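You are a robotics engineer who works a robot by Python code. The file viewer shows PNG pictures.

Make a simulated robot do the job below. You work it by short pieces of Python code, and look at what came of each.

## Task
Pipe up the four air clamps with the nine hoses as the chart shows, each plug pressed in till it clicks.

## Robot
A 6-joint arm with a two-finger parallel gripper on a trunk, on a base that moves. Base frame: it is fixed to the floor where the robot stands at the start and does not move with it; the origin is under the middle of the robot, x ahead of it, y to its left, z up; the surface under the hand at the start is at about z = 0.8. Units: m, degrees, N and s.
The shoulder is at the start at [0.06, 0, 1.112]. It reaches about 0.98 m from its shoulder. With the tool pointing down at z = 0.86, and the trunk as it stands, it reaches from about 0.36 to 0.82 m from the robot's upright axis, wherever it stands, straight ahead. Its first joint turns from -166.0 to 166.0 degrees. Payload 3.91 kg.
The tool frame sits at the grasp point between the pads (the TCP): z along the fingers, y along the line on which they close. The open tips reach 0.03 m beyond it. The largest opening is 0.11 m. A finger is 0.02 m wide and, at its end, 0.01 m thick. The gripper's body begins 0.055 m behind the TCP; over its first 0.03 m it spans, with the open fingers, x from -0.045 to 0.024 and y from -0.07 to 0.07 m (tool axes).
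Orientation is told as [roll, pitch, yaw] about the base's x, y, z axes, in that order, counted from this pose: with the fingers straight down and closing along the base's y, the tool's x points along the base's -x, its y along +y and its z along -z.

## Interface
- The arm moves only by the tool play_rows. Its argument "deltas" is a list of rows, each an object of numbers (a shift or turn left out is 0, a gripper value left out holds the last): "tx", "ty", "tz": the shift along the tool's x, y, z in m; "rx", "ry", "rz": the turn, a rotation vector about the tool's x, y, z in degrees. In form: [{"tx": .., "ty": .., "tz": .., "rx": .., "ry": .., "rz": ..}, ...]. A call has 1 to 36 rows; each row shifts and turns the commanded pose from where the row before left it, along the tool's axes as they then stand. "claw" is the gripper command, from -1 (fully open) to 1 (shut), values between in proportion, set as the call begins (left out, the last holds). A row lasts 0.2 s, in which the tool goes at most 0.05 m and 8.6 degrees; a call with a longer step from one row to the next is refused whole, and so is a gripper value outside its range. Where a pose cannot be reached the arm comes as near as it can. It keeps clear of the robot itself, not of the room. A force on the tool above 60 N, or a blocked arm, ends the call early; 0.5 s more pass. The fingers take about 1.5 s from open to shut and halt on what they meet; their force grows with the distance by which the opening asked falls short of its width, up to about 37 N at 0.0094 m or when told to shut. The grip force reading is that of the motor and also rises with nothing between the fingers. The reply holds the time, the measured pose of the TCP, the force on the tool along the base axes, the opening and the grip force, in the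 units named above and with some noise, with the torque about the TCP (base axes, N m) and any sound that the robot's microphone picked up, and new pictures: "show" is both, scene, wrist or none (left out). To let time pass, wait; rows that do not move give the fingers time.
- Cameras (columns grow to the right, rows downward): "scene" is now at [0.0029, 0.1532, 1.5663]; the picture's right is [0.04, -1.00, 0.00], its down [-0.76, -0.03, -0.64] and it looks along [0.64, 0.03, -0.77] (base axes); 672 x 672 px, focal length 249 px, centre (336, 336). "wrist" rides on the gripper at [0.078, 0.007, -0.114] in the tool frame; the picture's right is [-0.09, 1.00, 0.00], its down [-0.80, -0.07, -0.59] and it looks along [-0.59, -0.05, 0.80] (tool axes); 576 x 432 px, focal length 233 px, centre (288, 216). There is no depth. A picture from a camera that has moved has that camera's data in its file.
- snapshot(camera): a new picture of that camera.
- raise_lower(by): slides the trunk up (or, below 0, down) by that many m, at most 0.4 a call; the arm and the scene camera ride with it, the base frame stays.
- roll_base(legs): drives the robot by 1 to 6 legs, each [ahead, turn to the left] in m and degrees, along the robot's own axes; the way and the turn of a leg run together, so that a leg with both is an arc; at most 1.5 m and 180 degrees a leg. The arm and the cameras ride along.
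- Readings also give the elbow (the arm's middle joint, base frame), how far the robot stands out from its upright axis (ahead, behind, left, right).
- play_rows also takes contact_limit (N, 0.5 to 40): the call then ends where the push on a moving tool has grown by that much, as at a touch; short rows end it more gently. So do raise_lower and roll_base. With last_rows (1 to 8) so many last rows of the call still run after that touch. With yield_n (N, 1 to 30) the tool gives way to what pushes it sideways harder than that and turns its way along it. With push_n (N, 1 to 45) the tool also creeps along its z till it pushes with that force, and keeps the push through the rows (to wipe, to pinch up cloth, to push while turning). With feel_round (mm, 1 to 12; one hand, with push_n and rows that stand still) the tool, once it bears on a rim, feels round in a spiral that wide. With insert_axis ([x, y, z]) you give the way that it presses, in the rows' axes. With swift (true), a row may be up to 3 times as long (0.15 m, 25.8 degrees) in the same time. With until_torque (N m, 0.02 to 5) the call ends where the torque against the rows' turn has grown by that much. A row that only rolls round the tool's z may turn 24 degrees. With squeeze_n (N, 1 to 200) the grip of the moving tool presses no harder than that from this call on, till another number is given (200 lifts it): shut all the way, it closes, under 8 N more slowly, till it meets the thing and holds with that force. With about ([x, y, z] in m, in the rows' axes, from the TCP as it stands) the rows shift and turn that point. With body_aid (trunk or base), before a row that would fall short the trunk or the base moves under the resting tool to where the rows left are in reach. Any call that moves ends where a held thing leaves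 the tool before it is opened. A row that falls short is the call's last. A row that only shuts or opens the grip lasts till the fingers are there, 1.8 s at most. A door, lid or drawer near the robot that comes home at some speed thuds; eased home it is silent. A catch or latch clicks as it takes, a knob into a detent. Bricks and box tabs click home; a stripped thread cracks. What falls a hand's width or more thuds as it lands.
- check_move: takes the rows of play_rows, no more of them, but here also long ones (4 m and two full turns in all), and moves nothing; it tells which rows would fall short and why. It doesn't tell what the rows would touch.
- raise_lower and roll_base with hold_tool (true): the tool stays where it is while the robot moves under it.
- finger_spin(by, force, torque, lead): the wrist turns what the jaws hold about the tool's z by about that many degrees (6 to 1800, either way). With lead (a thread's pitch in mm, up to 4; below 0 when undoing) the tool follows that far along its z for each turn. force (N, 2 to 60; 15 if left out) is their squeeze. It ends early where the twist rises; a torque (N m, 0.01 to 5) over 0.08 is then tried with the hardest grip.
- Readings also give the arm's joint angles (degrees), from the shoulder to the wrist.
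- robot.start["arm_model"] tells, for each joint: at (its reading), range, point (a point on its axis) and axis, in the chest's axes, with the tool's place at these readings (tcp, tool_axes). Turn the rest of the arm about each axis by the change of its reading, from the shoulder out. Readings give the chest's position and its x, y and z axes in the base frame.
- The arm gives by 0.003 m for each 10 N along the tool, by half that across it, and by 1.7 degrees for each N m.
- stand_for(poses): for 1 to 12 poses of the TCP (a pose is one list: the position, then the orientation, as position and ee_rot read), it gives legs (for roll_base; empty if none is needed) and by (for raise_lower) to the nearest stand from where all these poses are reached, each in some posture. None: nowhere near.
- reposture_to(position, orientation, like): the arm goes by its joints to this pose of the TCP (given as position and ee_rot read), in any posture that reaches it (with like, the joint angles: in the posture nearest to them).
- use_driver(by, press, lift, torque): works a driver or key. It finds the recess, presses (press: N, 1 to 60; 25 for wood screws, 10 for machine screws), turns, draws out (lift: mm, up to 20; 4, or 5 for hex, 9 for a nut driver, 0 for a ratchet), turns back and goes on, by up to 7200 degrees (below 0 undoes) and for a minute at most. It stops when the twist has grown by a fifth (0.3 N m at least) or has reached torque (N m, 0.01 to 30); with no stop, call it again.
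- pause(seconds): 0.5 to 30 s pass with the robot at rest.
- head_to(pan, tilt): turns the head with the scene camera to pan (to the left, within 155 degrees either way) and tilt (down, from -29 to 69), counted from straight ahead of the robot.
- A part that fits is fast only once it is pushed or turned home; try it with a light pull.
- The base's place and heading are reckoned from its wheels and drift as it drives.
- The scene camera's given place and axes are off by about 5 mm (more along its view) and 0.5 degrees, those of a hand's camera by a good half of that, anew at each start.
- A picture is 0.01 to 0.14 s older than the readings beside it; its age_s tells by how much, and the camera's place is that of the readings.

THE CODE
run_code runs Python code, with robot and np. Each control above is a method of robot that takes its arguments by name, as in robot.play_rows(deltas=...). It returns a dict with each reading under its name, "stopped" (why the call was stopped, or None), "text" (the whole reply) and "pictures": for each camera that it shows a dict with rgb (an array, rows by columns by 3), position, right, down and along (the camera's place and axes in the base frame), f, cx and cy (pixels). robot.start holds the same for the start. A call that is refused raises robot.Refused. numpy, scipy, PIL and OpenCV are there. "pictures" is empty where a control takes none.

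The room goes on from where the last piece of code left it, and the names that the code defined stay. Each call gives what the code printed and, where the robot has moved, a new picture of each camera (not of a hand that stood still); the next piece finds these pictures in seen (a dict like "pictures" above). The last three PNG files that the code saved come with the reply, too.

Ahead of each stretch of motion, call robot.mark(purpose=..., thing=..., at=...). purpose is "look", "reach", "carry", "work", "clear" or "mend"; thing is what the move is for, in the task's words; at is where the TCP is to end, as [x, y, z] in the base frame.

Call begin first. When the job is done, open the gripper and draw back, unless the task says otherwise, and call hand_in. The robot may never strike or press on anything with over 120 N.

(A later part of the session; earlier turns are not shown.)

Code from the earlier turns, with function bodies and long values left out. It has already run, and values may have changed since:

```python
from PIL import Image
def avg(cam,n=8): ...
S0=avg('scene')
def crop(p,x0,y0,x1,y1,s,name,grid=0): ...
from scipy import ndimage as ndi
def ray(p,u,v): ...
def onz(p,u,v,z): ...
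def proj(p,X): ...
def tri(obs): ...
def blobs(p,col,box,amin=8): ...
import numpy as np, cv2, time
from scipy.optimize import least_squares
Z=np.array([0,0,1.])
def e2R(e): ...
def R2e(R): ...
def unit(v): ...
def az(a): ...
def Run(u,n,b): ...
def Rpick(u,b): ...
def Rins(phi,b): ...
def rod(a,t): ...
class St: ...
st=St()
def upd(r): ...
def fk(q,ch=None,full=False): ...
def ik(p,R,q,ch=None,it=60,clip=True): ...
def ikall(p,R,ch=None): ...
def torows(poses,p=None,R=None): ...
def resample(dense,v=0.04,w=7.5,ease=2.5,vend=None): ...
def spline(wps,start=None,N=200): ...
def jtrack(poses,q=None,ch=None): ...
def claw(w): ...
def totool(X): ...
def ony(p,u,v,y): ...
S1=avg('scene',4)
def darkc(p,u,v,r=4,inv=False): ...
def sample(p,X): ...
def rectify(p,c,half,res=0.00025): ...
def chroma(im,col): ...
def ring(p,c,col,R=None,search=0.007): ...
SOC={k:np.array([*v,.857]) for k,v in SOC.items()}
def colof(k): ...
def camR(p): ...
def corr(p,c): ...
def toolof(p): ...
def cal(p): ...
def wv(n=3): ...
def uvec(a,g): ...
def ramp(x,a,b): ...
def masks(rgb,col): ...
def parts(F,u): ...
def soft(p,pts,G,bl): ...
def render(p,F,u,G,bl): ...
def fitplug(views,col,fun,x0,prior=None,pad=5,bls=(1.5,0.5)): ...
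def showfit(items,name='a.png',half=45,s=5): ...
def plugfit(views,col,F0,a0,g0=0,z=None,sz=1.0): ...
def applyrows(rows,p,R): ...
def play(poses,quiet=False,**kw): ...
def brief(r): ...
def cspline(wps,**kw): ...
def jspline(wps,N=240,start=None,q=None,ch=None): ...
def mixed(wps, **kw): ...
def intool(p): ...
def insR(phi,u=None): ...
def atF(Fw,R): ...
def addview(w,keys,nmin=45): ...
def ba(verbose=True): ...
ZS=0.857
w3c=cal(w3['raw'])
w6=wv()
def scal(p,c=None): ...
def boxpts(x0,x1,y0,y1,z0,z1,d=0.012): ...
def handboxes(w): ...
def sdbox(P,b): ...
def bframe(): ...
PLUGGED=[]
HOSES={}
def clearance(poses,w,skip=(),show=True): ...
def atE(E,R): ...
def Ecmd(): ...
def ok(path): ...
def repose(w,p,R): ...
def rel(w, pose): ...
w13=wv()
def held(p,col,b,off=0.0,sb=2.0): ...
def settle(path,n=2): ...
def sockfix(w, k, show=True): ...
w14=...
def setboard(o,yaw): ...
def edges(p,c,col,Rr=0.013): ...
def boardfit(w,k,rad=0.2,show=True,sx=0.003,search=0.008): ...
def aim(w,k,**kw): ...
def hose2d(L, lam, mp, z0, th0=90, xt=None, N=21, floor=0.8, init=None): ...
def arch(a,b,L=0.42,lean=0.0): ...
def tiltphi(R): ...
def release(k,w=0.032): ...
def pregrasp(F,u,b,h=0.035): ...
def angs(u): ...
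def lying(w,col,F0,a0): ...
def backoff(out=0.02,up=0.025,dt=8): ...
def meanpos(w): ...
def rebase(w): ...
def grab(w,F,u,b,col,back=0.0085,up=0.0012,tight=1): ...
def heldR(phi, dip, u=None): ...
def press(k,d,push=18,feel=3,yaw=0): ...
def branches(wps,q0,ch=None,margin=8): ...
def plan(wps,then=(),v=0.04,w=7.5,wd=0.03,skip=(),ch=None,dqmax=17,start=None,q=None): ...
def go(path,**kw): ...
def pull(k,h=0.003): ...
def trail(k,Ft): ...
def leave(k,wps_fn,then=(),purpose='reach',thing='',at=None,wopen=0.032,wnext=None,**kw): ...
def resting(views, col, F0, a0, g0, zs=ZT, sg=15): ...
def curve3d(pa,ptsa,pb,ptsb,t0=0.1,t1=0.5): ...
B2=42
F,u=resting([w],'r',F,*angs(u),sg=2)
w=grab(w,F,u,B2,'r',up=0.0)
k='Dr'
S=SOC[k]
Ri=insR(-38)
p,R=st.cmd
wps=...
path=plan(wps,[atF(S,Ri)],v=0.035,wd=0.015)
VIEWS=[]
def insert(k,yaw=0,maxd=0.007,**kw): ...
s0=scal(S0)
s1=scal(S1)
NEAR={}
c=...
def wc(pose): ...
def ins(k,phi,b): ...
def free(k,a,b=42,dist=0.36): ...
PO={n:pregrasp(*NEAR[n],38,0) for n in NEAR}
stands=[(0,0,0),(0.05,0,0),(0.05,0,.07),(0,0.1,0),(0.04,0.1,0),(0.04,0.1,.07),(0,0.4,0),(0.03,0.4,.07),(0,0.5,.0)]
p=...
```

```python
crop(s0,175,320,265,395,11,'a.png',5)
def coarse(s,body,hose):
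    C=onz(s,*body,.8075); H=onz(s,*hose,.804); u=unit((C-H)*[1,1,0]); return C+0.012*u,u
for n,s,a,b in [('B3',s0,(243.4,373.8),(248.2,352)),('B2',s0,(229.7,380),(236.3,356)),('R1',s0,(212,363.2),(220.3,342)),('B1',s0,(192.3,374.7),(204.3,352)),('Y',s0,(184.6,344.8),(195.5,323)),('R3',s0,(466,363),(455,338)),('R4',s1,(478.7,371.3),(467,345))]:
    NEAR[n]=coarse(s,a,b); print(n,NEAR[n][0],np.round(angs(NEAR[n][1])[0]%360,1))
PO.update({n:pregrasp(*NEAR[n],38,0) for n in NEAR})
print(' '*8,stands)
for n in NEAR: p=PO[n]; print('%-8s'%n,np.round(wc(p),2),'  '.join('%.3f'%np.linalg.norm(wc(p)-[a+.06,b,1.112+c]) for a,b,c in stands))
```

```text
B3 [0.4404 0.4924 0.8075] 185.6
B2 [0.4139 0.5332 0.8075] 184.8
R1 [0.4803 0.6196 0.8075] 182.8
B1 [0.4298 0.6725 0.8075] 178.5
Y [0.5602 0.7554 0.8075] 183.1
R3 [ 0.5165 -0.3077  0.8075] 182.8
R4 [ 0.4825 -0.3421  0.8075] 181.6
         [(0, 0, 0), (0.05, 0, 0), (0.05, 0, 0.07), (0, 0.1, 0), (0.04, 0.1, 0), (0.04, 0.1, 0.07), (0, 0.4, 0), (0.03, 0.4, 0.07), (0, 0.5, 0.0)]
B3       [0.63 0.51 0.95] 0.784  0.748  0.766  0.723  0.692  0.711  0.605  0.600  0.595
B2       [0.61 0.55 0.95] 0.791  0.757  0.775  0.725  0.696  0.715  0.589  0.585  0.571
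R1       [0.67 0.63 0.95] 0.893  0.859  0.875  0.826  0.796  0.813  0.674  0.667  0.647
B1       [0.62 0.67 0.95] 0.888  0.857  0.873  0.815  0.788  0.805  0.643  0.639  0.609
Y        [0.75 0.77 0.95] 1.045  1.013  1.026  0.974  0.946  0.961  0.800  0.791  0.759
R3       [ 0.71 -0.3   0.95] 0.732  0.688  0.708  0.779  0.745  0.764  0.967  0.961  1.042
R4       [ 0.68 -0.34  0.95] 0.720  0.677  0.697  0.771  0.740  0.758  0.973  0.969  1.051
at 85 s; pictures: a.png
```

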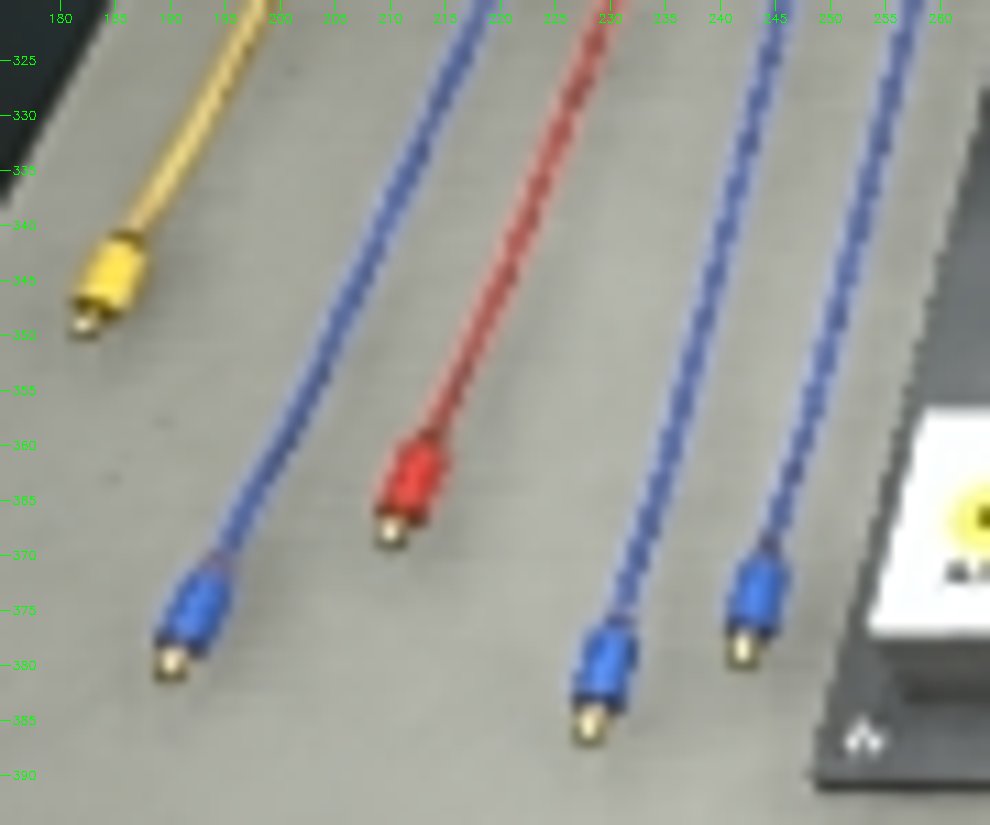

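```python
Fg,ug=NEAR['R3']; B=36
r=leave('Dr',lambda:[backoff(),atE([0.68,-0.08,0.95],Rins(-55,20)),atE([0.60,-0.23,0.96],Rins(-115,-14)),atE(Fg+[0.03,0.005,0.09],Run(uvec(190,12),Z,B)),pregrasp(Fg,ug,B)],thing='near plug of the second red hose',at=pregrasp(Fg,ug,B,0)[0],wopen=0.03)
w=wv(); F,u=lying(w,'r',Fg,183); showfit([(w,F,u,[])],half=35,s=5)
```

```text
branch [[19, 95, -152], [14, 75, -143], [-17, 53, -72], [-21, 91, -26], [-22, 103, -22]]
joint min [   6.   39.   43.  -22.   53. -152.] max [ 24.  76.  91.  22. 103. -22.] end [ 24.  76.  50. -22. 103. -22.]
clear(mm,part,thing,row of 26): [(5, 'f1', 'Dr', 0), (8, 'f1', 'D', 0), (8, 'f2', 'D', 0), (9, 'g1', 'Dr', 0), (10, 'f2', 'Dr', 0), (11, 'f1', '3rD', 0), (13, 'g2', 'Dr', 0), (14, 'g1', '3rD', 0)]
26 rows, max dq [2. 7. 8. 4. 7. 9.] ik err 0.0000 end q [ 24.  76.  50. -22. 103. -22.]
t 91.5 p [0.5464, -0.3068, 0.8573] err [-2.4 -0.6 -2.8] [-0.1  0.1 -0.2] F [-0.8, 0.2, 0.9] T [-0.01, -0.04, 0.01] w 0.0295 0.0 q [ 24  76  51 -22 103 -22] | stop: None | {}
lying plug F [ 0.5094 -0.3087  0.8075] az 185.2 err 0.114
at 92 s; pictures: scene, wrist, a.png
```

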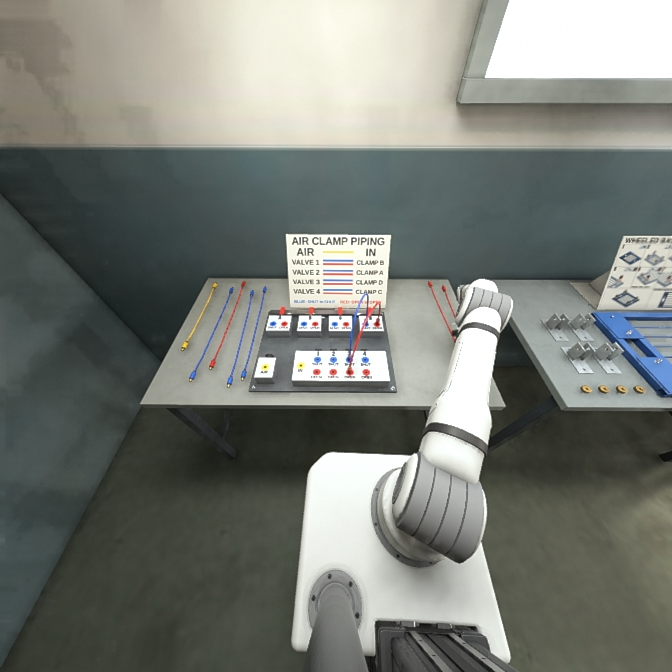

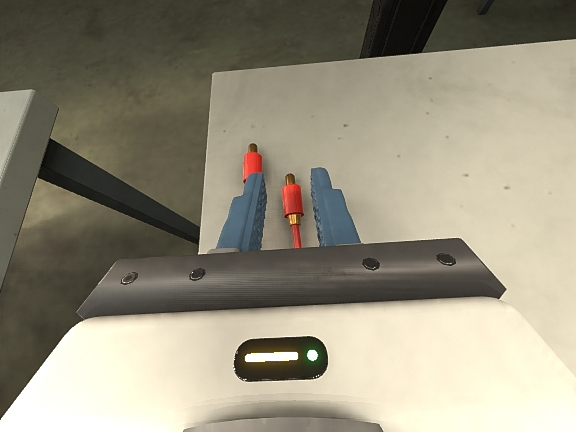

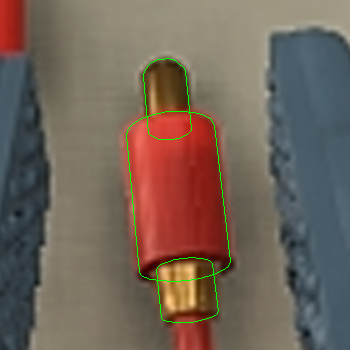

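```python
F4=onz(w,252.5,153,0.8075); print('R4',F4); NEAR['R4']=(F4,uvec(184,0))
w=grab(w,F,u,B,'r')
k='4r'; S=SOC[k]; p,R=st.cmd
for ph in(215,225,232,240): print(ph,np.round(ikall(*atF(S,insR(ph)))).tolist(),np.round(ikall(*atF(S+[0,0,.03],insR(ph)))).tolist(), np.round(ikall(*atE(S+[0,0,.008],Rins(ph,40)))).tolist())
```

```text
R4 [ 0.4749 -0.3424  0.8075]
down: F [-0.2, 0.3, 0.6] None E z 0.8098
t 94.7 p [0.5432, -0.3031, 0.827] err [0.9 1.9 0.7] [-0.1  0.1 -0.2] F [-0.5, -0.1, -0.1] T [0.02, -0.03, -0.04] w 0.0144 36.4 q [ 24  79  50 -24 100 -22] | stop: None | {'mean force': [0.09, 0.26, 0.37]}
held: ahead of tips 9.2 mm, x [ 1.2 -0.   0.1 -0.2] F [0.0044 0.0001 0.0382] err 0.179
215 [] [] []
225 [[6.0, 33.0, 147.0, -51.0, -36.0, 0.0]] [] []
232 [[8.0, 33.0, 145.0, -63.0, -35.0, 3.0]] [[8.0, 28.0, 145.0, -70.0, -33.0, 12.0], [8.0, 28.0, 145.0, 110.0, 33.0, -168.0]] [[10.0, 36.0, 145.0, -61.0, -40.0, -1.0]]
240 [[9.0, 34.0, 142.0, -75.0, -34.0, 7.0]] [[9.0, 28.0, 142.0, -83.0, -34.0, 16.0], [9.0, 28.0, 142.0, 98.0, 34.0, -164.0]] [[12.0, 36.0, 142.0, -74.0, -39.0, 3.0]]
at 95 s; pictures: scene, wrist, a.png
```

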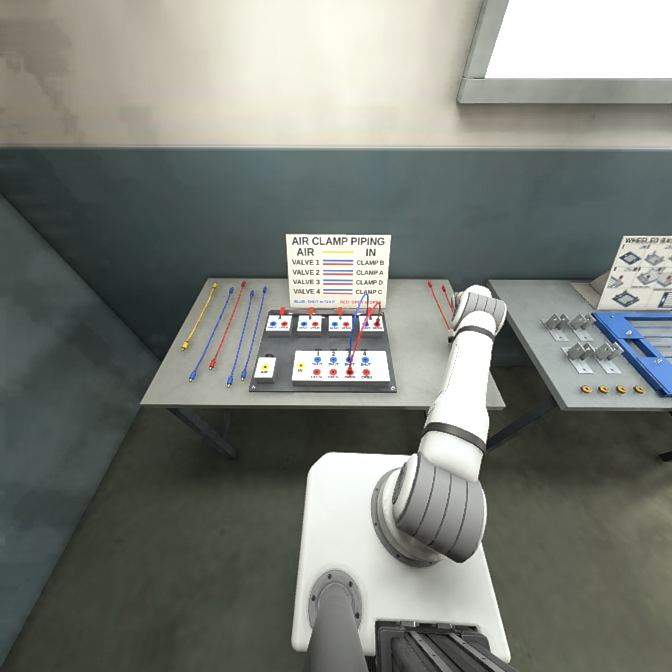

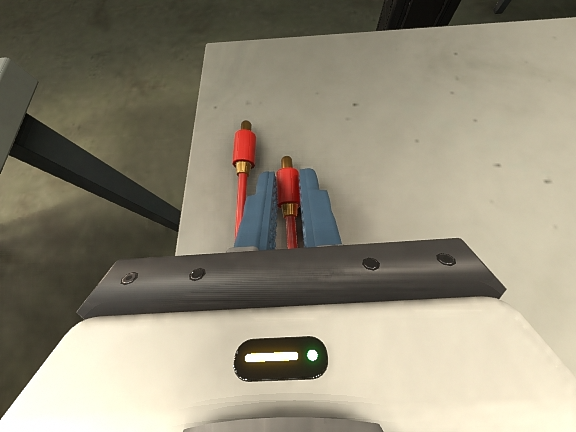

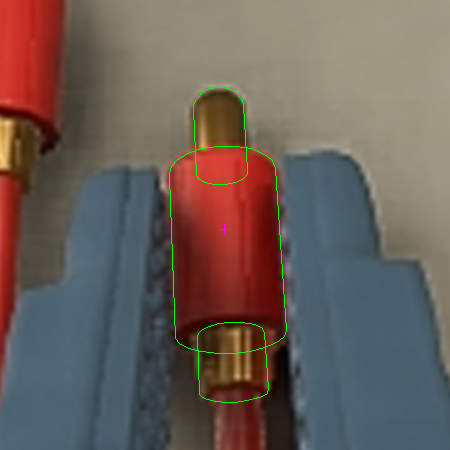

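```python
Ri=insR(237)
wps=[(p+[0,0.002,0.03],R),atF([0.49,-0.25,0.97],heldR(195,45)),atF([0.465,-0.09,0.96],heldR(222,80)),atF(S+[0,-0.028,0.05],insR(236)),atF(S+[0,0,0.022],Ri)]
path=plan(wps,[atF(S,Ri)],wd=0.015)
robot.mark(purpose='carry',thing='red hose plug to valve 4 OPEN',at=list(atF(S,Ri)[0]))
r=go(settle(path,1)); d=insert('4r')
```

```text
branch [[-24, 101, -23], [-8, 53, -37], [-126, -30, 65], [-88, -33, 22], [-76, -33, 12], [-71, -35, 6]]
joint min [   9.   14.   51. -126.  -33.  -37.] max [ 28.  79. 143.  -8. 101.  65.] end [  9.  30. 143. -76. -33.  12.]
clear(mm,part,thing,row of 25): [(14, 'f1', 'table', 0), (14, 'f2', 'table', 0)]
25 rows, max dq [ 4.  8.  8. 15. 10. 15.] ik err 0.0000 end q [  9.  30. 143. -76. -33.  12.]
t 100.2 p [0.4361, 0.054, 0.9113] err [ 0.4  3.1 -1.2] [-0.2  0.  -0.4] F [0.4, 0.0, 0.6] T [0.01, 0.0, -0.02] w 0.0144 37.0 q [  8  30 143 -75 -33  12] | stop: None | {}
rings {'1r': 72, '2r': 71, '4r': 67, '1b': 34, '4b': 72} shift mm [0.  0.5 2. ] rot [ 2.  -3.7 -5.8] bias -0.08 med 0.09 px
 tip to hole mm [-0.7 -1.3 -8.3] axis [-0.001  -0.0007 -1.    ]
press: t 105.5 heard snap went [-0.001, -0.0012, -0.009] F [-1.7, -0.1, 1.0] q [ 10.  35. 144. -68. -38.   1.] | stopped in row 10: it sank and bears again, or is held from two sides; the commanded pose is now the measured one
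 turned [ 2.  -2.  -0.4] F over face mm [-0.9  0.6  0.2]
pull: rose 0.2 mm F [-2.86, -0.67, -8.53] None None
at 107 s; pictures: scene, wrist, a.png
```

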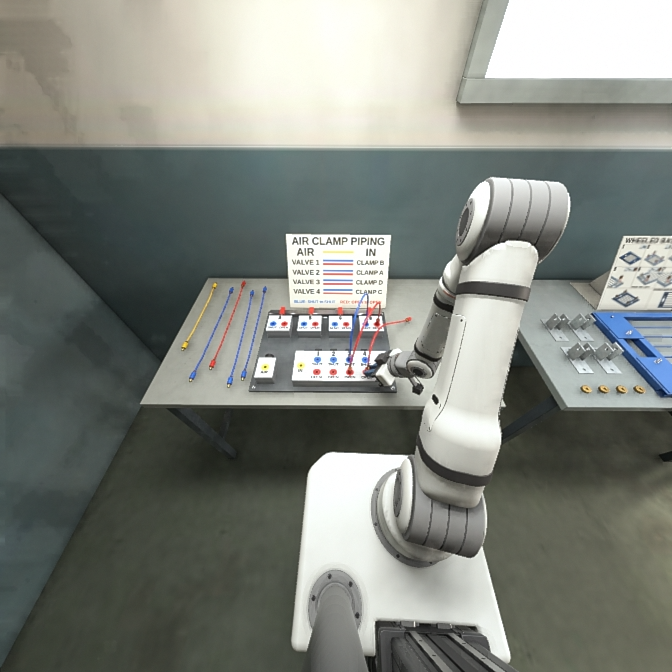

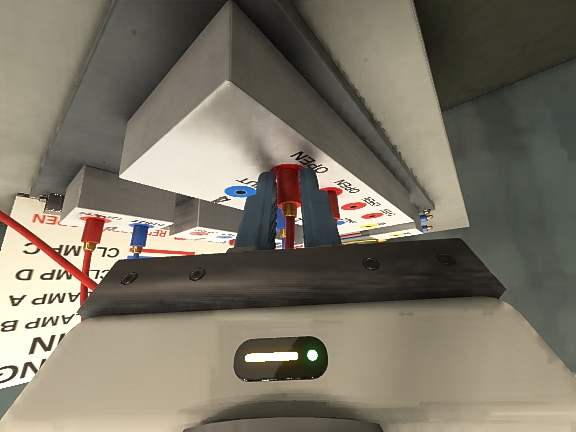

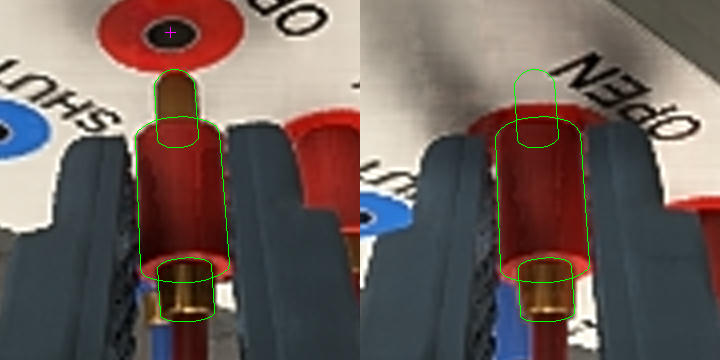

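```python
s=scal(avg('scene',3)); Fg=onz(s,410,319.5,0.808); print(Fg); ug=uvec(-35,21)
HOSES['4rC']=trail('4r',Fg)
r=leave('4r',lambda:[backoff(0.02,0.025,9),atE([0.43,-0.03,0.95],Rins(245,14)),atE([0.55,-0.17,0.97],Rins(280,0))],thing='free plug of the second red hose',at=pregrasp(Fg,ug,40,0)[0])
def drive(legs,**kw):
    cp,cR=st.cp.copy(),st.cR.copy(); r=upd(robot.roll_base(legs=legs,**kw)); st.cmd=((st.p+fk(st.q)[0])/2,st.R.copy()); print('base',r['robot x, y, heading'],r['chest position'],r['stands out'],r['stopped'],r.get('heard')); return r
r=drive([[0.06,0]])
wa=wv(); sa=scal(avg('scene',3)); rebase(wa); crop(sa,320,285,440,395,6,'b.png',10)
```

```text
[ 0.7416 -0.1362  0.808 ]
branch [[-82, -27, 19], [30, 29, -104], [0, 45, -119]]
joint min [  -2.   15.  106.  -82.  -38. -119.] max [ 23.  35. 147.  30.  45.  19.] end [  19.   30.  106.    0.   45. -119.]
clear(mm,part,thing,row of 19): [(6, 'f2', '4r', 1), (7, 'f2', 'valve', 0), (7, 'g2', '4r', 0), (8, 'f1', 'valve', 0), (9, 'f2', '4rC', 1), (11, 'f1', '4r', 0), (12, 'g1', '4r', 0), (12, 'g2', '4rC', 0)]
19 rows, max dq [ 7.  5.  7. 15.  7. 17.] ik err 0.0001 end q [  19.   30.  106.    0.   45. -119.]
t 111.9 p [0.552, -0.1712, 0.9998] err [ 2.  -1.2 -0.2] [ 0.2 -0.3  0.1] F [-0.4, 0.3, 0.2] T [0.04, 0.04, 0.03] w 0.0312 0.0 q [  19   30  105    0   45 -120] | stop: None | {}
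base [0.062, -0.0006, 0.2] [0.0605, 0.0001, 1.1103] [0.611, 0.26, 0.263, 0.273] None None
at 113 s; pictures: scene, wrist, b.png
```

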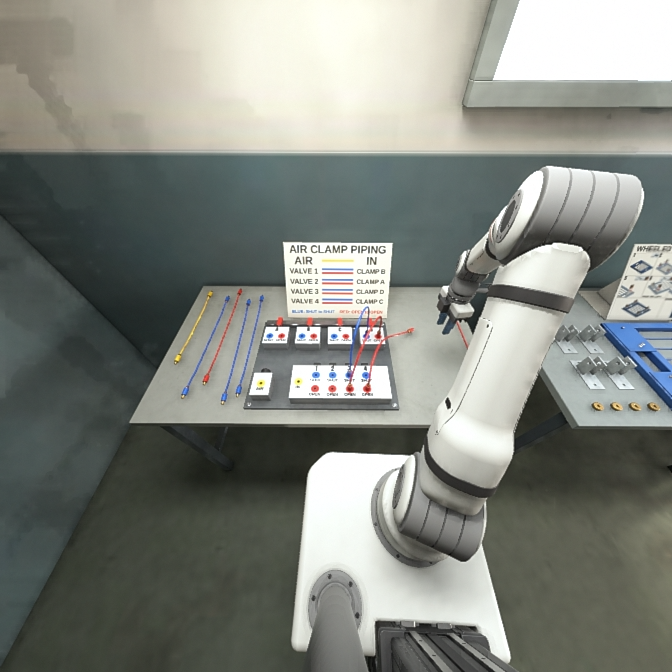

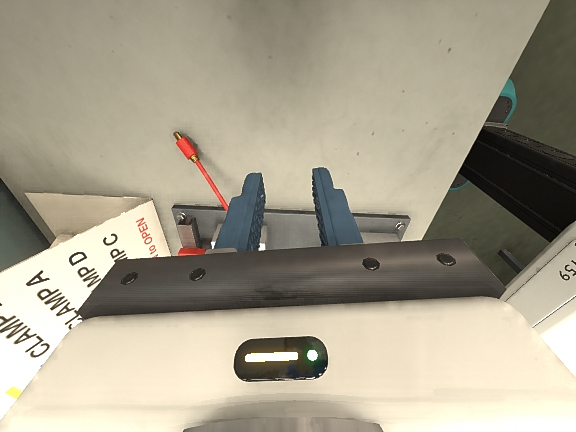

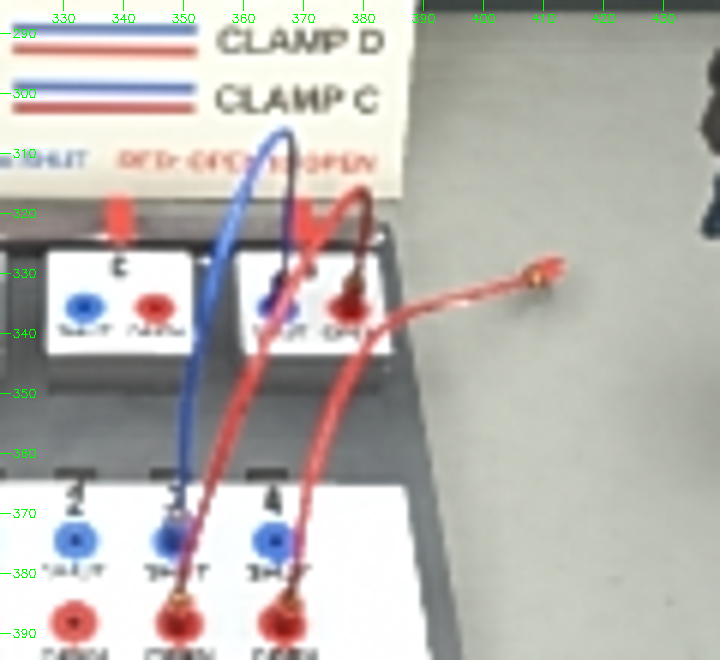

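```python
def sceneboard(s,keys=None,apply=True):
    A=[];Bv=[]
    for k in (keys or SOC):
        if k in PLUGGED: continue
        uv=proj(s,SOC[k]); U,V=np.round(uv).astype(int); bl=blobs(s,colof(k),(U-8,V-7,U+9,V+8),12)
        bl=[b for b in bl if b[2]<60]
        if len(bl)==1: A.append(SOC[k]); Bv.append(onz(s,bl[0][0],bl[0][1],ZS))
    A=np.array(A)[:,:2];Bv=np.array(Bv)[:,:2]; o=SOC['4b'][:2]
    def res(x): c,s_=np.cos(x[2]),np.sin(x[2]); return ((A-o)@np.array([[c,s_],[-s_,c]])+o+x[:2]-Bv).ravel()
    f=least_squares(res,np.zeros(3),loss='soft_l1',f_scale=0.001); print('board shift mm',np.round(f.x[:2]*1e3,1),'turn %.2f'%np.degrees(f.x[2]),'n',len(A),'rms %.1f'%(np.sqrt(np.mean(f.fun**2))*1e3))
    return f.x
def overlay(s,x0,y0,x1,y1,sc,name):
    crop(s,x0,y0,x1,y1,sc,name,10); a=np.array(Image.open(name))
    for H in HOSES.values():
        for q in (proj(s,H)-[x0,y0]+0.5)*sc: cv2.circle(a,tuple(q.astype(int).tolist()),1,(0,200,0),-1)
    Image.fromarray(a).save(name)
print(sceneboard(s0)); xs=sceneboard(sa)
F,u=resting([wa],'r',onz(wa,181.5,139,.807),-45,21,sg=3)
HOSES['4rC']=trail('4r',F); overlay(sa,320,285,440,395,6,'b.png')
B2=40
path=plan([atE(F+[-0.035,-0.015,0.10],Run(uvec(-55,28),Z,B2)),pregrasp(F,u,B2)],[atE(SOC['Cr']+[0,0,.008],Rins(-20,B2))],wd=0.03)
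robot.mark(purpose='reach',thing='free plug of the second red hose',at=list(pregrasp(F,u,B2,0)[0]))
r=go(settle(path,1)); w=wv(); F,u=resting([w],'r',F,*angs(u),sg=2); showfit([(w,F,u,[])],half=35,s=5)
```

```text
board shift mm [0.1 0.1] turn 0.01 n 13 rms 0.4
[0.0001 0.0001 0.0001]
board shift mm [-0.1 -0.1] turn -0.06 n 13 rms 0.7
resting plug F [ 0.7507 -0.1317  0.807 ] az -47.5 dip 20.8 err 0.116
branch [[-36, 28, -103], [-66, 21, -76], [17, 88, -159]]
joint min [   4.   30.  100.  -66.   21. -120.] max [ 19.  49. 105.   0.  45. -76.] end [  4.  49. 100. -66.  21. -76.]
clear(mm,part,thing,row of 9): []
9 rows, max dq [ 3.  4.  1. 14.  3. 12.] ik err 0.0000 end q [  4.  49. 100. -66.  21. -76.]
t 116.0 p [0.7356, -0.1169, 0.8722] err [-0.1 -1.5  1.2] [ 0.3  0.  -0.1] F [-0.2, -1.0, -0.2] T [0.03, 0.0, -0.01] w 0.0312 0.1 q [  5  48 100 -66  21 -77] | stop: None | {}
resting plug F [ 0.7493 -0.1297  0.807 ] az -47.0 dip 20.3 err 0.101
at 116 s; pictures: scene, wrist, b.png, a.png
```

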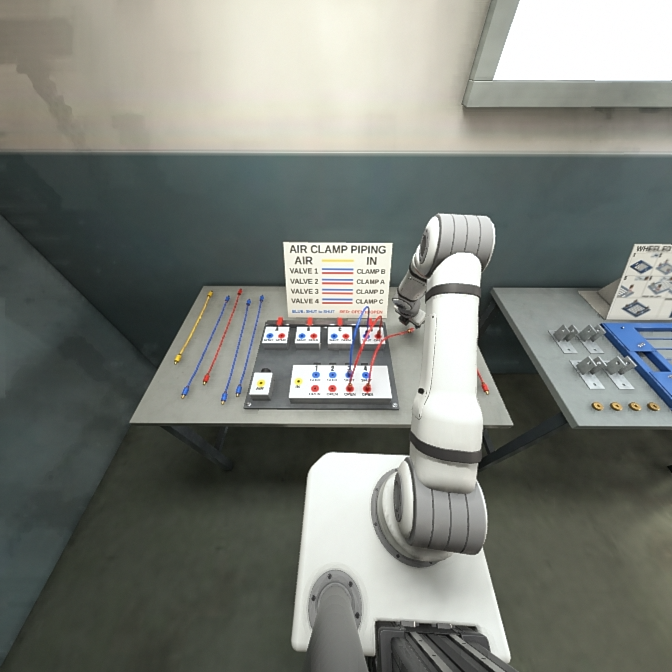

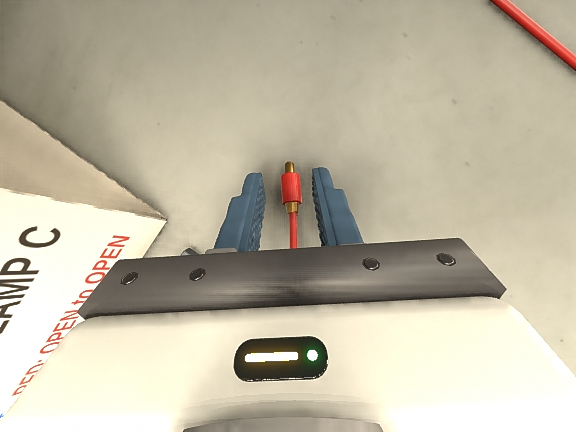

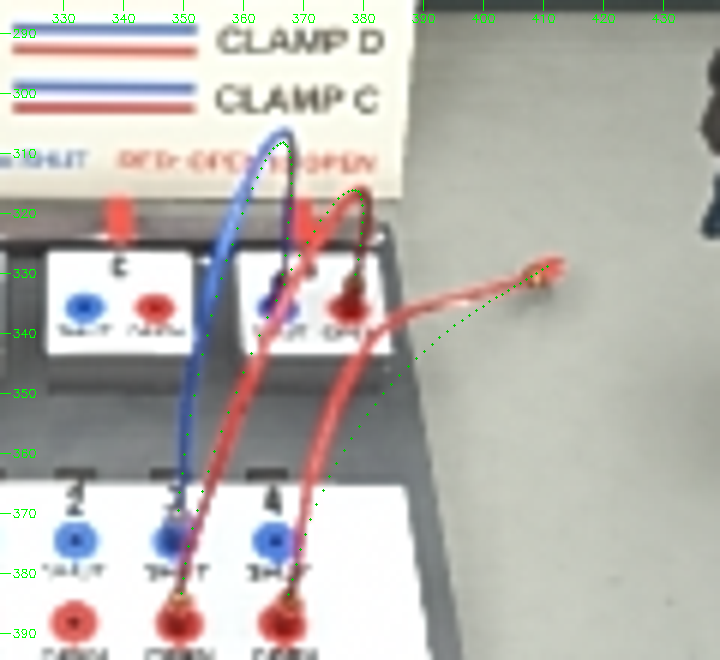

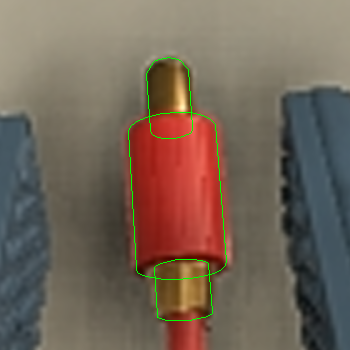

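```python
w=grab(w,F,u,B2,'r',back=0.0095,up=0.0)
HOSES.pop('4rC')
k='Cr'; S=SOC[k]; Ri=insR(-20); p,R=st.cmd
wps=[(p+[-0.003,0.003,0.03],R),atF([0.71,-0.075,0.97],heldR(-38,50)),atF([0.695,0.03,1.045],heldR(-25,62)),atF([0.685,0.135,1.02],heldR(-18,72)),atF(S+[0.006,0.004,0.07],heldR(-19,87)),atF(S+[0,0,0.022],Ri)]
path=plan(wps,[atF(S,Ri)],v=0.035,wd=0.015)
def plugclear(path):
    for n,H in HOSES.items(): print(n,'%.3f'%min(np.linalg.norm(H[:,None]-(p+R@st.hF+np.outer([0.012,0,-0.015,-0.03],R@st.hu))[None],axis=2).min() for p,R in path),end='; ')
    print()
plugclear(path)
```

```text
down: F [0.1, -0.2, -1.4] None E z 0.8102
t 119.5 p [0.7323, -0.1155, 0.836] err [-0.9 -0.7 -0.4] [ 0.1 -0.2 -0.1] F [-0.7, 0.3, -0.7] T [0.03, 0.02, -0.01] w 0.0144 36.7 q [  4  52 100 -77  20 -65] | stop: None | {'mean force': [-0.16, -0.03, 0.0]}
held: ahead of tips 10.4 mm, x [2.4 0.  0.  1.7] F [0.007  0.     0.0377] err 0.157
branch [[-71, 21, -71], [1, 55, -150], [6, 77, -156], [11, 86, -155], [16, 92, -158], [18, 91, -159], [18, 90, -159]]
joint min [  -9.   36.   64.  -77.   20. -159.] max [  7.  63. 102.  18.  92. -65.] end [  -7.   63.   64.   18.   91. -159.]
clear(mm,part,thing,row of 20): [(7, 'body', '3bD', 19)]
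20 rows, max dq [ 3.  5.  3. 15.  8. 17.] ik err 0.0000 end q [  -7.   63.   64.   18.   91. -159.]
3bD 0.059; 3rD 0.077;
at 120 s; pictures: scene, wrist, a.png
```

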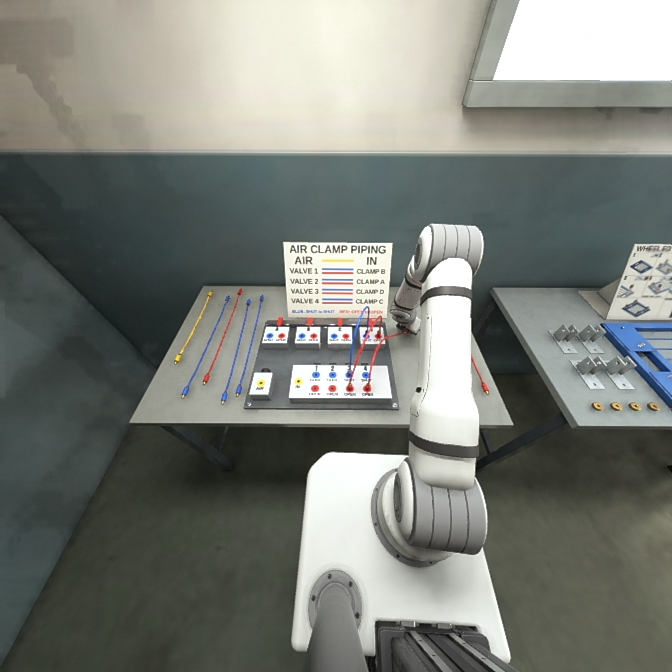

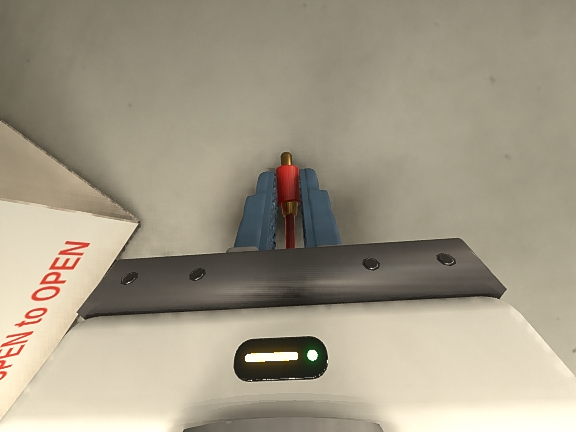

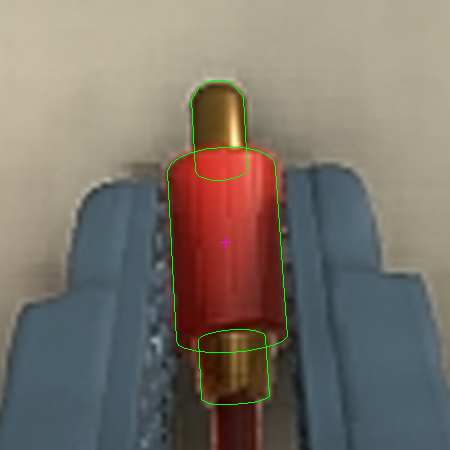

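```python
robot.mark(purpose='carry',thing='red hose plug to clamp C OPEN',at=list(atF(S,Ri)[0]))
r=go(settle(path,1)); w=wv(); Sv,d=aim(w,k); showfit([(w,w['tp']+w['tR']@st.hF,w['tR']@st.hu,[Sv])],half=45,s=5)
s=scal(avg('scene',3)); crop(s,320,285,420,395,6,'b.png',10)
```

```text
t 124.0 p [0.681, 0.1279, 0.9115] err [ 0.8 -1.7 -0.3] [-0.1 -0.1  0.2] F [0.5, -0.7, -0.6] T [0.0, 0.01, 0.01] w 0.0144 37.1 q [  -7   63   64   17   91 -159] | stop: None | {}
rings {'Bb': 72, 'Br': 71, 'Cb': 72, 'Cr': 72} shift mm [1.5 2.9 0.9] rot [ 0.6 -0.7 -4.6] bias -0.06 med 0.12 px
 tip to hole mm [-0.3  3.1 -9.1] axis [ 0.0034 -0.0033 -1.    ]
at 124 s; pictures: scene, wrist, a.png, b.png
```

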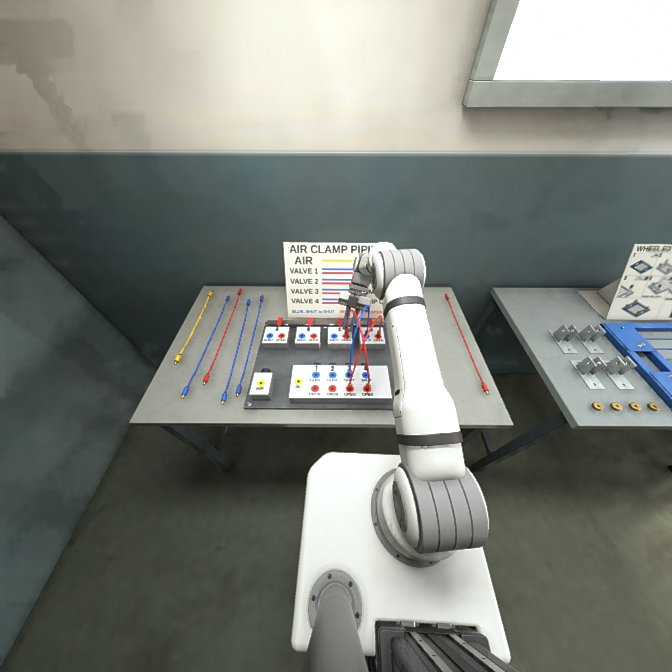

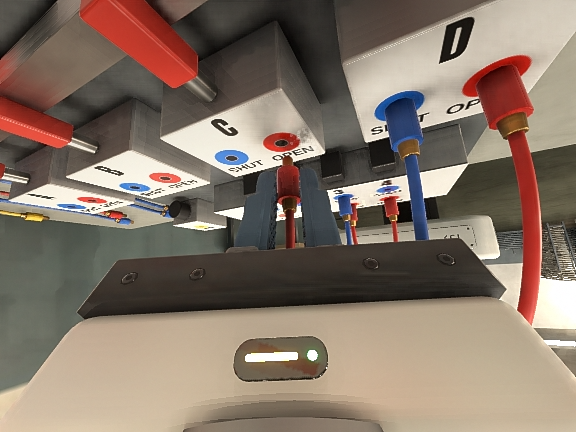

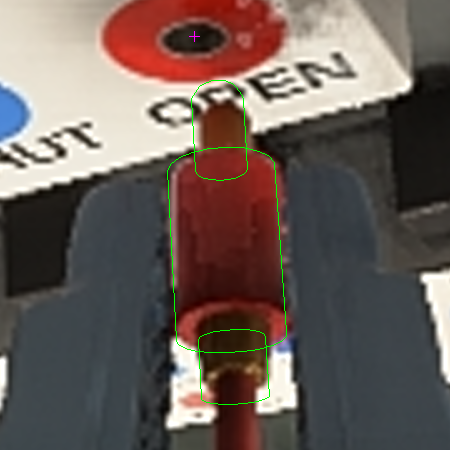

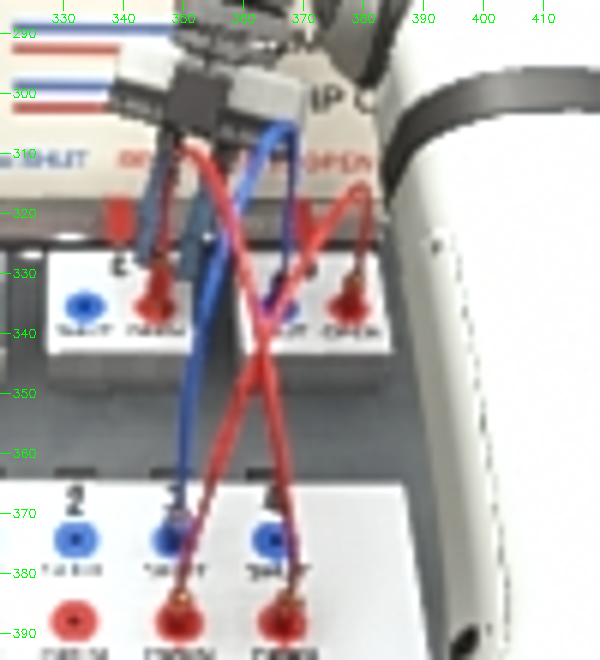

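```python
wc_=w
def zoom(p,x0=268,y0=145,x1=310,y1=232,s=10,g=0.6):
    a=cv2.resize(p['rgb'][y0:y1,x0:x1],None,fx=s,fy=s,interpolation=cv2.INTER_CUBIC); a=(255*(a/255.)**g).astype(np.uint8)
    for y in range((y0//10+1)*10,y1,10): Y=int((y-y0+.5)*s); cv2.line(a,(0,Y),(25,Y),(0,255,0),1); cv2.putText(a,str(y),(27,Y+4),0,0.4,(0,255,0),1)
    return a
w=wv(8)
Image.fromarray(np.hstack([zoom(VIEWS[0][1]),zoom(VIEWS[1][1]),zoom(w)])).save('a.png')
q=intool(w)
for b in(25,30,35,40,45):
    u_=np.array([np.sin(np.radians(b)),0,np.cos(np.radians(b))]); n_=np.array([u_[2],0,-u_[0]]); piv=st.hF-0.017*st.hu; F_=piv+0.017*u_
    print(b,[np.round(proj(q,X)[1],1) for X in (F_+0.012*u_-0.002*n_,F_+0.0074*n_,F_-0.024*u_+0.0074*n_,F_-0.024*u_-0.0074*n_,F_-0.032*u_+0.0045*n_,F_-0.032*u_-0.0045*n_)])
```

```text
25 [np.float64(161.6), np.float64(165.7), np.float64(195.3), np.float64(207.2), np.float64(208.6), np.float64(215.5)]
30 [np.float64(159.1), np.float64(165.1), np.float64(196.7), np.float64(206.8), np.float64(210.1), np.float64(215.8)]
35 [np.float64(156.9), np.float64(164.7), np.float64(198.1), np.float64(206.3), np.float64(211.5), np.float64(216.0)]
40 [np.float64(154.8), np.float64(164.5), np.float64(199.3), np.float64(205.7), np.float64(212.7), np.float64(215.9)]
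45 [np.float64(153.0), np.float64(164.5), np.float64(200.6), np.float64(205.0), np.float64(213.7), np.float64(215.7)]
at 124 s; pictures: a.png
```

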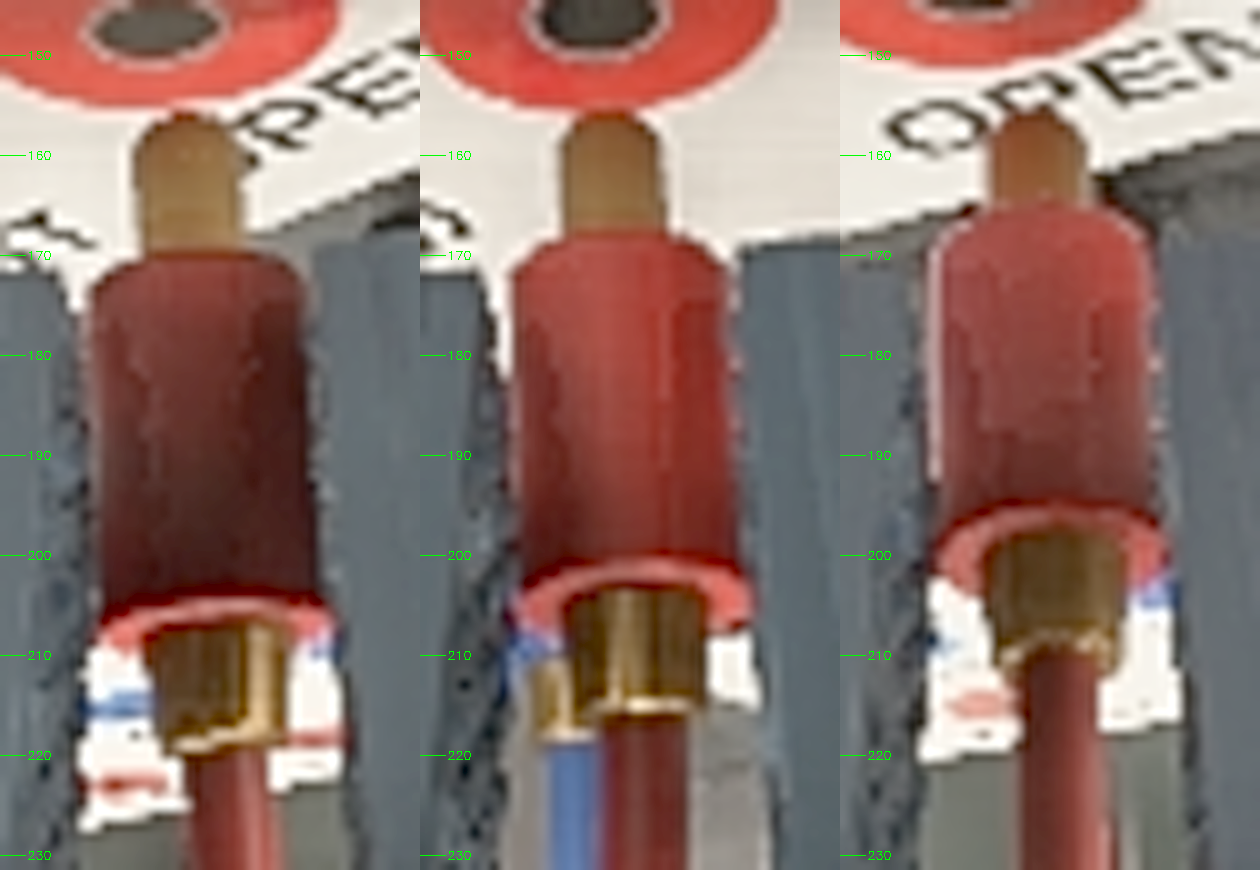

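```python
lib10=r'''
def ub(b): return np.array([np.sin(np.radians(b)),0,np.cos(np.radians(b))])
def modelrows(q,F,b):
    u=ub(b); n=ub(b+90)
    return np.array([proj(q,X)[1] for X in (F+0.0115*u+0.0018*n,F+0.0074*n,F-0.024*u+0.0074*n,F-0.032*u+0.0045*n)])
def edgerows(w,guess,win=5):
    q=intool(w); a=proj(q,np.array([0.01,0,0.045])); b=proj(q,np.array([-0.015,0,0.01])); v=np.arange(140,232,0.1); uu=a[0]+(v-a[1])*(b[0]-a[0])/(b[1]-a[1])
    im=np.log(w['rgb'].astype(np.float32)+12); P=np.mean([[ndi.map_coordinates(im[...,c],[v,uu+o],order=1) for c in range(3)] for o in(-1.5,-.75,0,.75,1.5)],0)
    g=np.linalg.norm(ndi.gaussian_filter1d(P,6,axis=1,order=1),axis=0)*10; pk=[i for i in range(1,len(v)-1) if g[i]>g[i-1] and g[i]>=g[i+1] and g[i]>0.08]
    return [(round(v[i],1),round(float(g[i]),2)) for i in pk]
def pivotfit(w,rows,F0,b0,bias):
    q=intool(w); rows=np.array(rows,float); m=np.isfinite(rows)
    def fun(x): b=b0+x[0]; return F0-0.017*ub(b0)+(0.017+x[1]*1e-3)*ub(b)+x[2]*1e-3*ub(b+90),b
    f=least_squares(lambda x:np.r_[((modelrows(q,*fun(x))+bias-rows)/0.35)[m],x[0]/15,x[1]/2,x[2]/0.7],np.zeros(3),diff_step=None); F,b=fun(f.x)
    print('pivot fit: beta %.1f slide %.1f side %.1f'%(b,f.x[1],f.x[2]),'res',np.round(f.fun[:m.sum()]*0.35,1),'F',F); return F,b
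'''
open('lib10.py','w').write(lib10); exec(lib10)
for ww,F_,b_ in[(VIEWS[0][1],[.0048,0,.0353],42),(VIEWS[1][1],[.0044,0,.0382],35.8),(w6,[.0038,0,.0366],36.3),(w3c,[.0038,0,.0366],36.3),(w14,[.0053,0,.0363],42),(w13,[.0053,0,.0363],42),(w,st.hF,41.7)]:
    print(np.round(modelrows(intool(ww),np.array(F_),b_),1),edgerows(ww,None))
```

```text
[156.7 169.3 204.9 218.2] [(np.float64(143.1), 0.35), (np.float64(144.6), 0.63), (np.float64(149.6), 0.67), (np.float64(151.4), 0.25), (np.float64(154.2), 0.44), (np.float64(155.8), 0.93), (np.float64(158.1), 0.15), (np.float64(165.5), 0.08), (np.float64(169.3), 0.6), (np.float64(170.8), 0.26), (np.float64(175.0), 0.09), (np.float64(176.9), 0.09), (np.float64(202.5), 0.3), (np.float64(204.4), 1.69), (np.float64(206.4), 1.27), (np.float64(207.9), 0.27), (np.float64(214.4), 0.19), (np.float64(215.7), 0.2), (np.float64(217.4), 1.14), (np.float64(219.2), 1.05), (np.float64(221.0), 0.22)]
[156.3 166.8 200.5 213.9] [(np.float64(141.1), 0.5), (np.float64(142.7), 0.98), (np.float64(144.4), 0.16), (np.float64(149.4), 1.0), (np.float64(150.9), 0.39), (np.float64(155.5), 0.66), (np.float64(157.1), 0.28), (np.float64(160.8), 0.09), (np.float64(167.4), 0.27), (np.float64(168.7), 0.17), (np.float64(188.7), 0.1), (np.float64(198.6), 0.1), (np.float64(200.5), 0.74), (np.float64(202.4), 1.08), (np.float64(203.8), 0.68), (np.float64(212.2), 0.12), (np.float64(214.1), 0.77), (np.float64(215.7), 1.53), (np.float64(217.7), 0.33)]
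[157.9 168.8 202.8 216.3] [(np.float64(143.1), 0.41), (np.float64(144.7), 1.08), (np.float64(147.0), 0.08), (np.float64(150.4), 1.24), (np.float64(157.4), 0.61), (np.float64(168.6), 0.41), (np.float64(174.3), 0.08), (np.float64(185.3), 0.1), (np.float64(191.5), 0.09), (np.float64(195.6), 0.1), (np.float64(198.0), 0.09), (np.float64(202.6), 1.54), (np.float64(204.6), 1.21), (np.float64(214.1), 0.18), (np.float64(216.2), 1.64), (np.float64(218.0), 1.25)]
[157.9 168.8 202.8 216.3] [(np.float64(157.3), 0.95), (np.float64(159.5), 0.08), (np.float64(168.0), 0.43), (np.float64(201.1), 0.17), (np.float64(203.0), 1.29), (np.float64(205.2), 1.45), (np.float64(207.1), 0.12), (np.float64(210.3), 0.14), (np.float64(211.6), 0.08), (np.float64(214.5), 0.1), (np.float64(216.4), 0.92), (np.float64(218.0), 0.46)]
[155.5 167.9 203.4 216.6] [(np.float64(143.6), 0.61), (np.float64(147.9), 0.81), (np.float64(149.7), 0.24), (np.float64(153.2), 0.56), (np.float64(154.7), 1.2), (np.float64(156.8), 0.14), (np.float64(167.8), 0.38), (np.float64(174.5), 0.09), (np.float64(191.1), 0.12), (np.float64(195.3), 0.08), (np.float64(201.2), 0.16), (np.float64(203.2), 1.26), (np.float64(204.8), 0.89), (np.float64(212.4), 0.14), (np.float64(214.1), 0.21), (np.float64(216.1), 1.36), (np.float64(217.8), 1.25)]
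[155.5 167.9 203.4 216.6] [(np.float64(154.6), 0.72), (np.float64(156.7), 0.08), (np.float64(167.8), 0.42), (np.float64(203.5), 0.45), (np.float64(205.1), 0.6), (np.float64(211.6), 0.15), (np.float64(213.6), 0.08), (np.float64(215.4), 0.43), (np.float64(217.5), 0.83)]
[152.3 164.5 199.8 213. ] [(np.float64(140.8), 0.57), (np.float64(144.6), 0.5), (np.float64(146.5), 0.26), (np.float64(150.3), 1.03), (np.float64(152.3), 0.59), (np.float64(153.5), 0.43), (np.float64(155.2), 1.13), (np.float64(163.4), 0.15), (np.float64(164.9), 0.11), (np.float64(184.7), 0.09), (np.float64(188.6), 0.19), (np.float64(193.3), 0.19), (np.float64(195.3), 0.62), (np.float64(197.2), 0.59), (np.float64(199.0), 0.17), (np.float64(204.7), 0.15), (np.float64(207.3), 0.37), (np.float64(209.1), 0.61), (np.float64(211.1), 0.15)]
at 124 s; pictures: none, as the robot has not moved
```

```python
RB=np.array([-0.7,0,-0.15,-0.3])
Fn,bn=pivotfit(w,[155.2,164.9,195.2,207.4],st.hF.copy(),41.7,RB)
q=intool(w); showfit([(q,Fn,ub(bn),[])],half=45,s=6)
print('body corner clearance of finger: ahead',(Fn-[0,0,.03])@ub(bn),'corner',0.01*np.sin(np.radians(bn)))
```

```text
pivot fit: beta 28.2 slide 1.1 side -0.3 res [ 0.3 -0.6 -0.4  0.6] F [0.004  0.     0.0411]
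body corner clearance of finger: ahead 0.011684436131770875 corner 0.0047295396244605705
at 124 s; pictures: a.png
```

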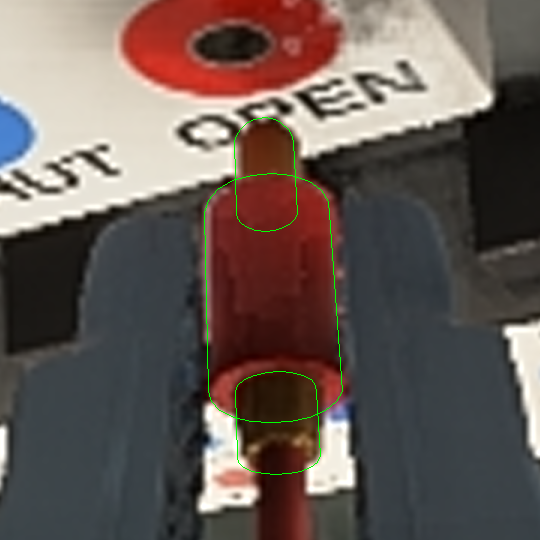

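```python
st.hF,st.hu=Fn,ub(28.5); rebase(w)
Ri=insR(-18); off=Sv-S
robot.mark(purpose='mend',thing='stand the pivoted red plug upright over clamp C OPEN',at=list(atF(S+[0,0,.021],Ri)[0]))
tg=rel(w,atF(Sv+[0,0,0.021],Ri)); path=cspline([tg],v=0.01,w=5,ease=1.5); clearance(path,0.015); print(jtrack(path)[0][-1])
r=play(settle(path,1)); w=wv(); print(edgerows(w,None)); Sv,d=aim(w,k); showfit([(w,w['tp']+w['tR']@st.hF,w['tR']@st.hu,[Sv])],half=45,s=6)
```

```text
clear(mm,part,thing,row of 5): [(4, 'body', '3bD', 2)]
[  -9.0527   55.5369   74.7105   12.9189   75.9091 -159.0444]
t 125.6 p [0.6786, 0.1324, 0.9175] err [ 0.8 -0.7  0.8] [ 0.   0.1 -0.2] F [0.1, -0.8, 0.6] T [-0.02, -0.04, 0.02] w 0.0144 37.5 q [  -9   55   75   13   76 -159] | stop: None | {}
[(np.float64(142.1), 0.75), (np.float64(143.7), 1.16), (np.float64(145.6), 0.36), (np.float64(147.6), 0.08), (np.float64(149.6), 0.16), (np.float64(151.4), 1.25), (np.float64(152.9), 0.5), (np.float64(155.5), 0.73), (np.float64(157.4), 0.27), (np.float64(160.3), 0.13), (np.float64(163.3), 0.15), (np.float64(165.0), 0.13), (np.float64(184.9), 0.14), (np.float64(188.4), 0.2), (np.float64(193.0), 0.28), (np.float64(194.7), 1.2), (np.float64(197.1), 1.02), (np.float64(198.9), 0.25), (np.float64(204.6), 0.12), (np.float64(206.1), 0.23), (np.float64(207.9), 1.38), (np.float64(209.7), 1.71), (np.float64(211.8), 0.24), (np.float64(214.9), 0.08), (np.float64(218.8), 0.1), (np.float64(221.7), 0.09)]
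rings {'2b': 27, '4b': 66, 'Bb': 72, 'Br': 71, 'Cb': 72, 'Cr': 66} shift mm [-0.4  3.6  2.7] rot [ 3.7 -3.2 -1.7] bias -0.06 med 0.10 px
 tip to hole mm [ 0.2 -0.2 -9.1] axis [ 0.0005  0.0007 -1.    ]
at 126 s; pictures: scene, wrist, a.png
```

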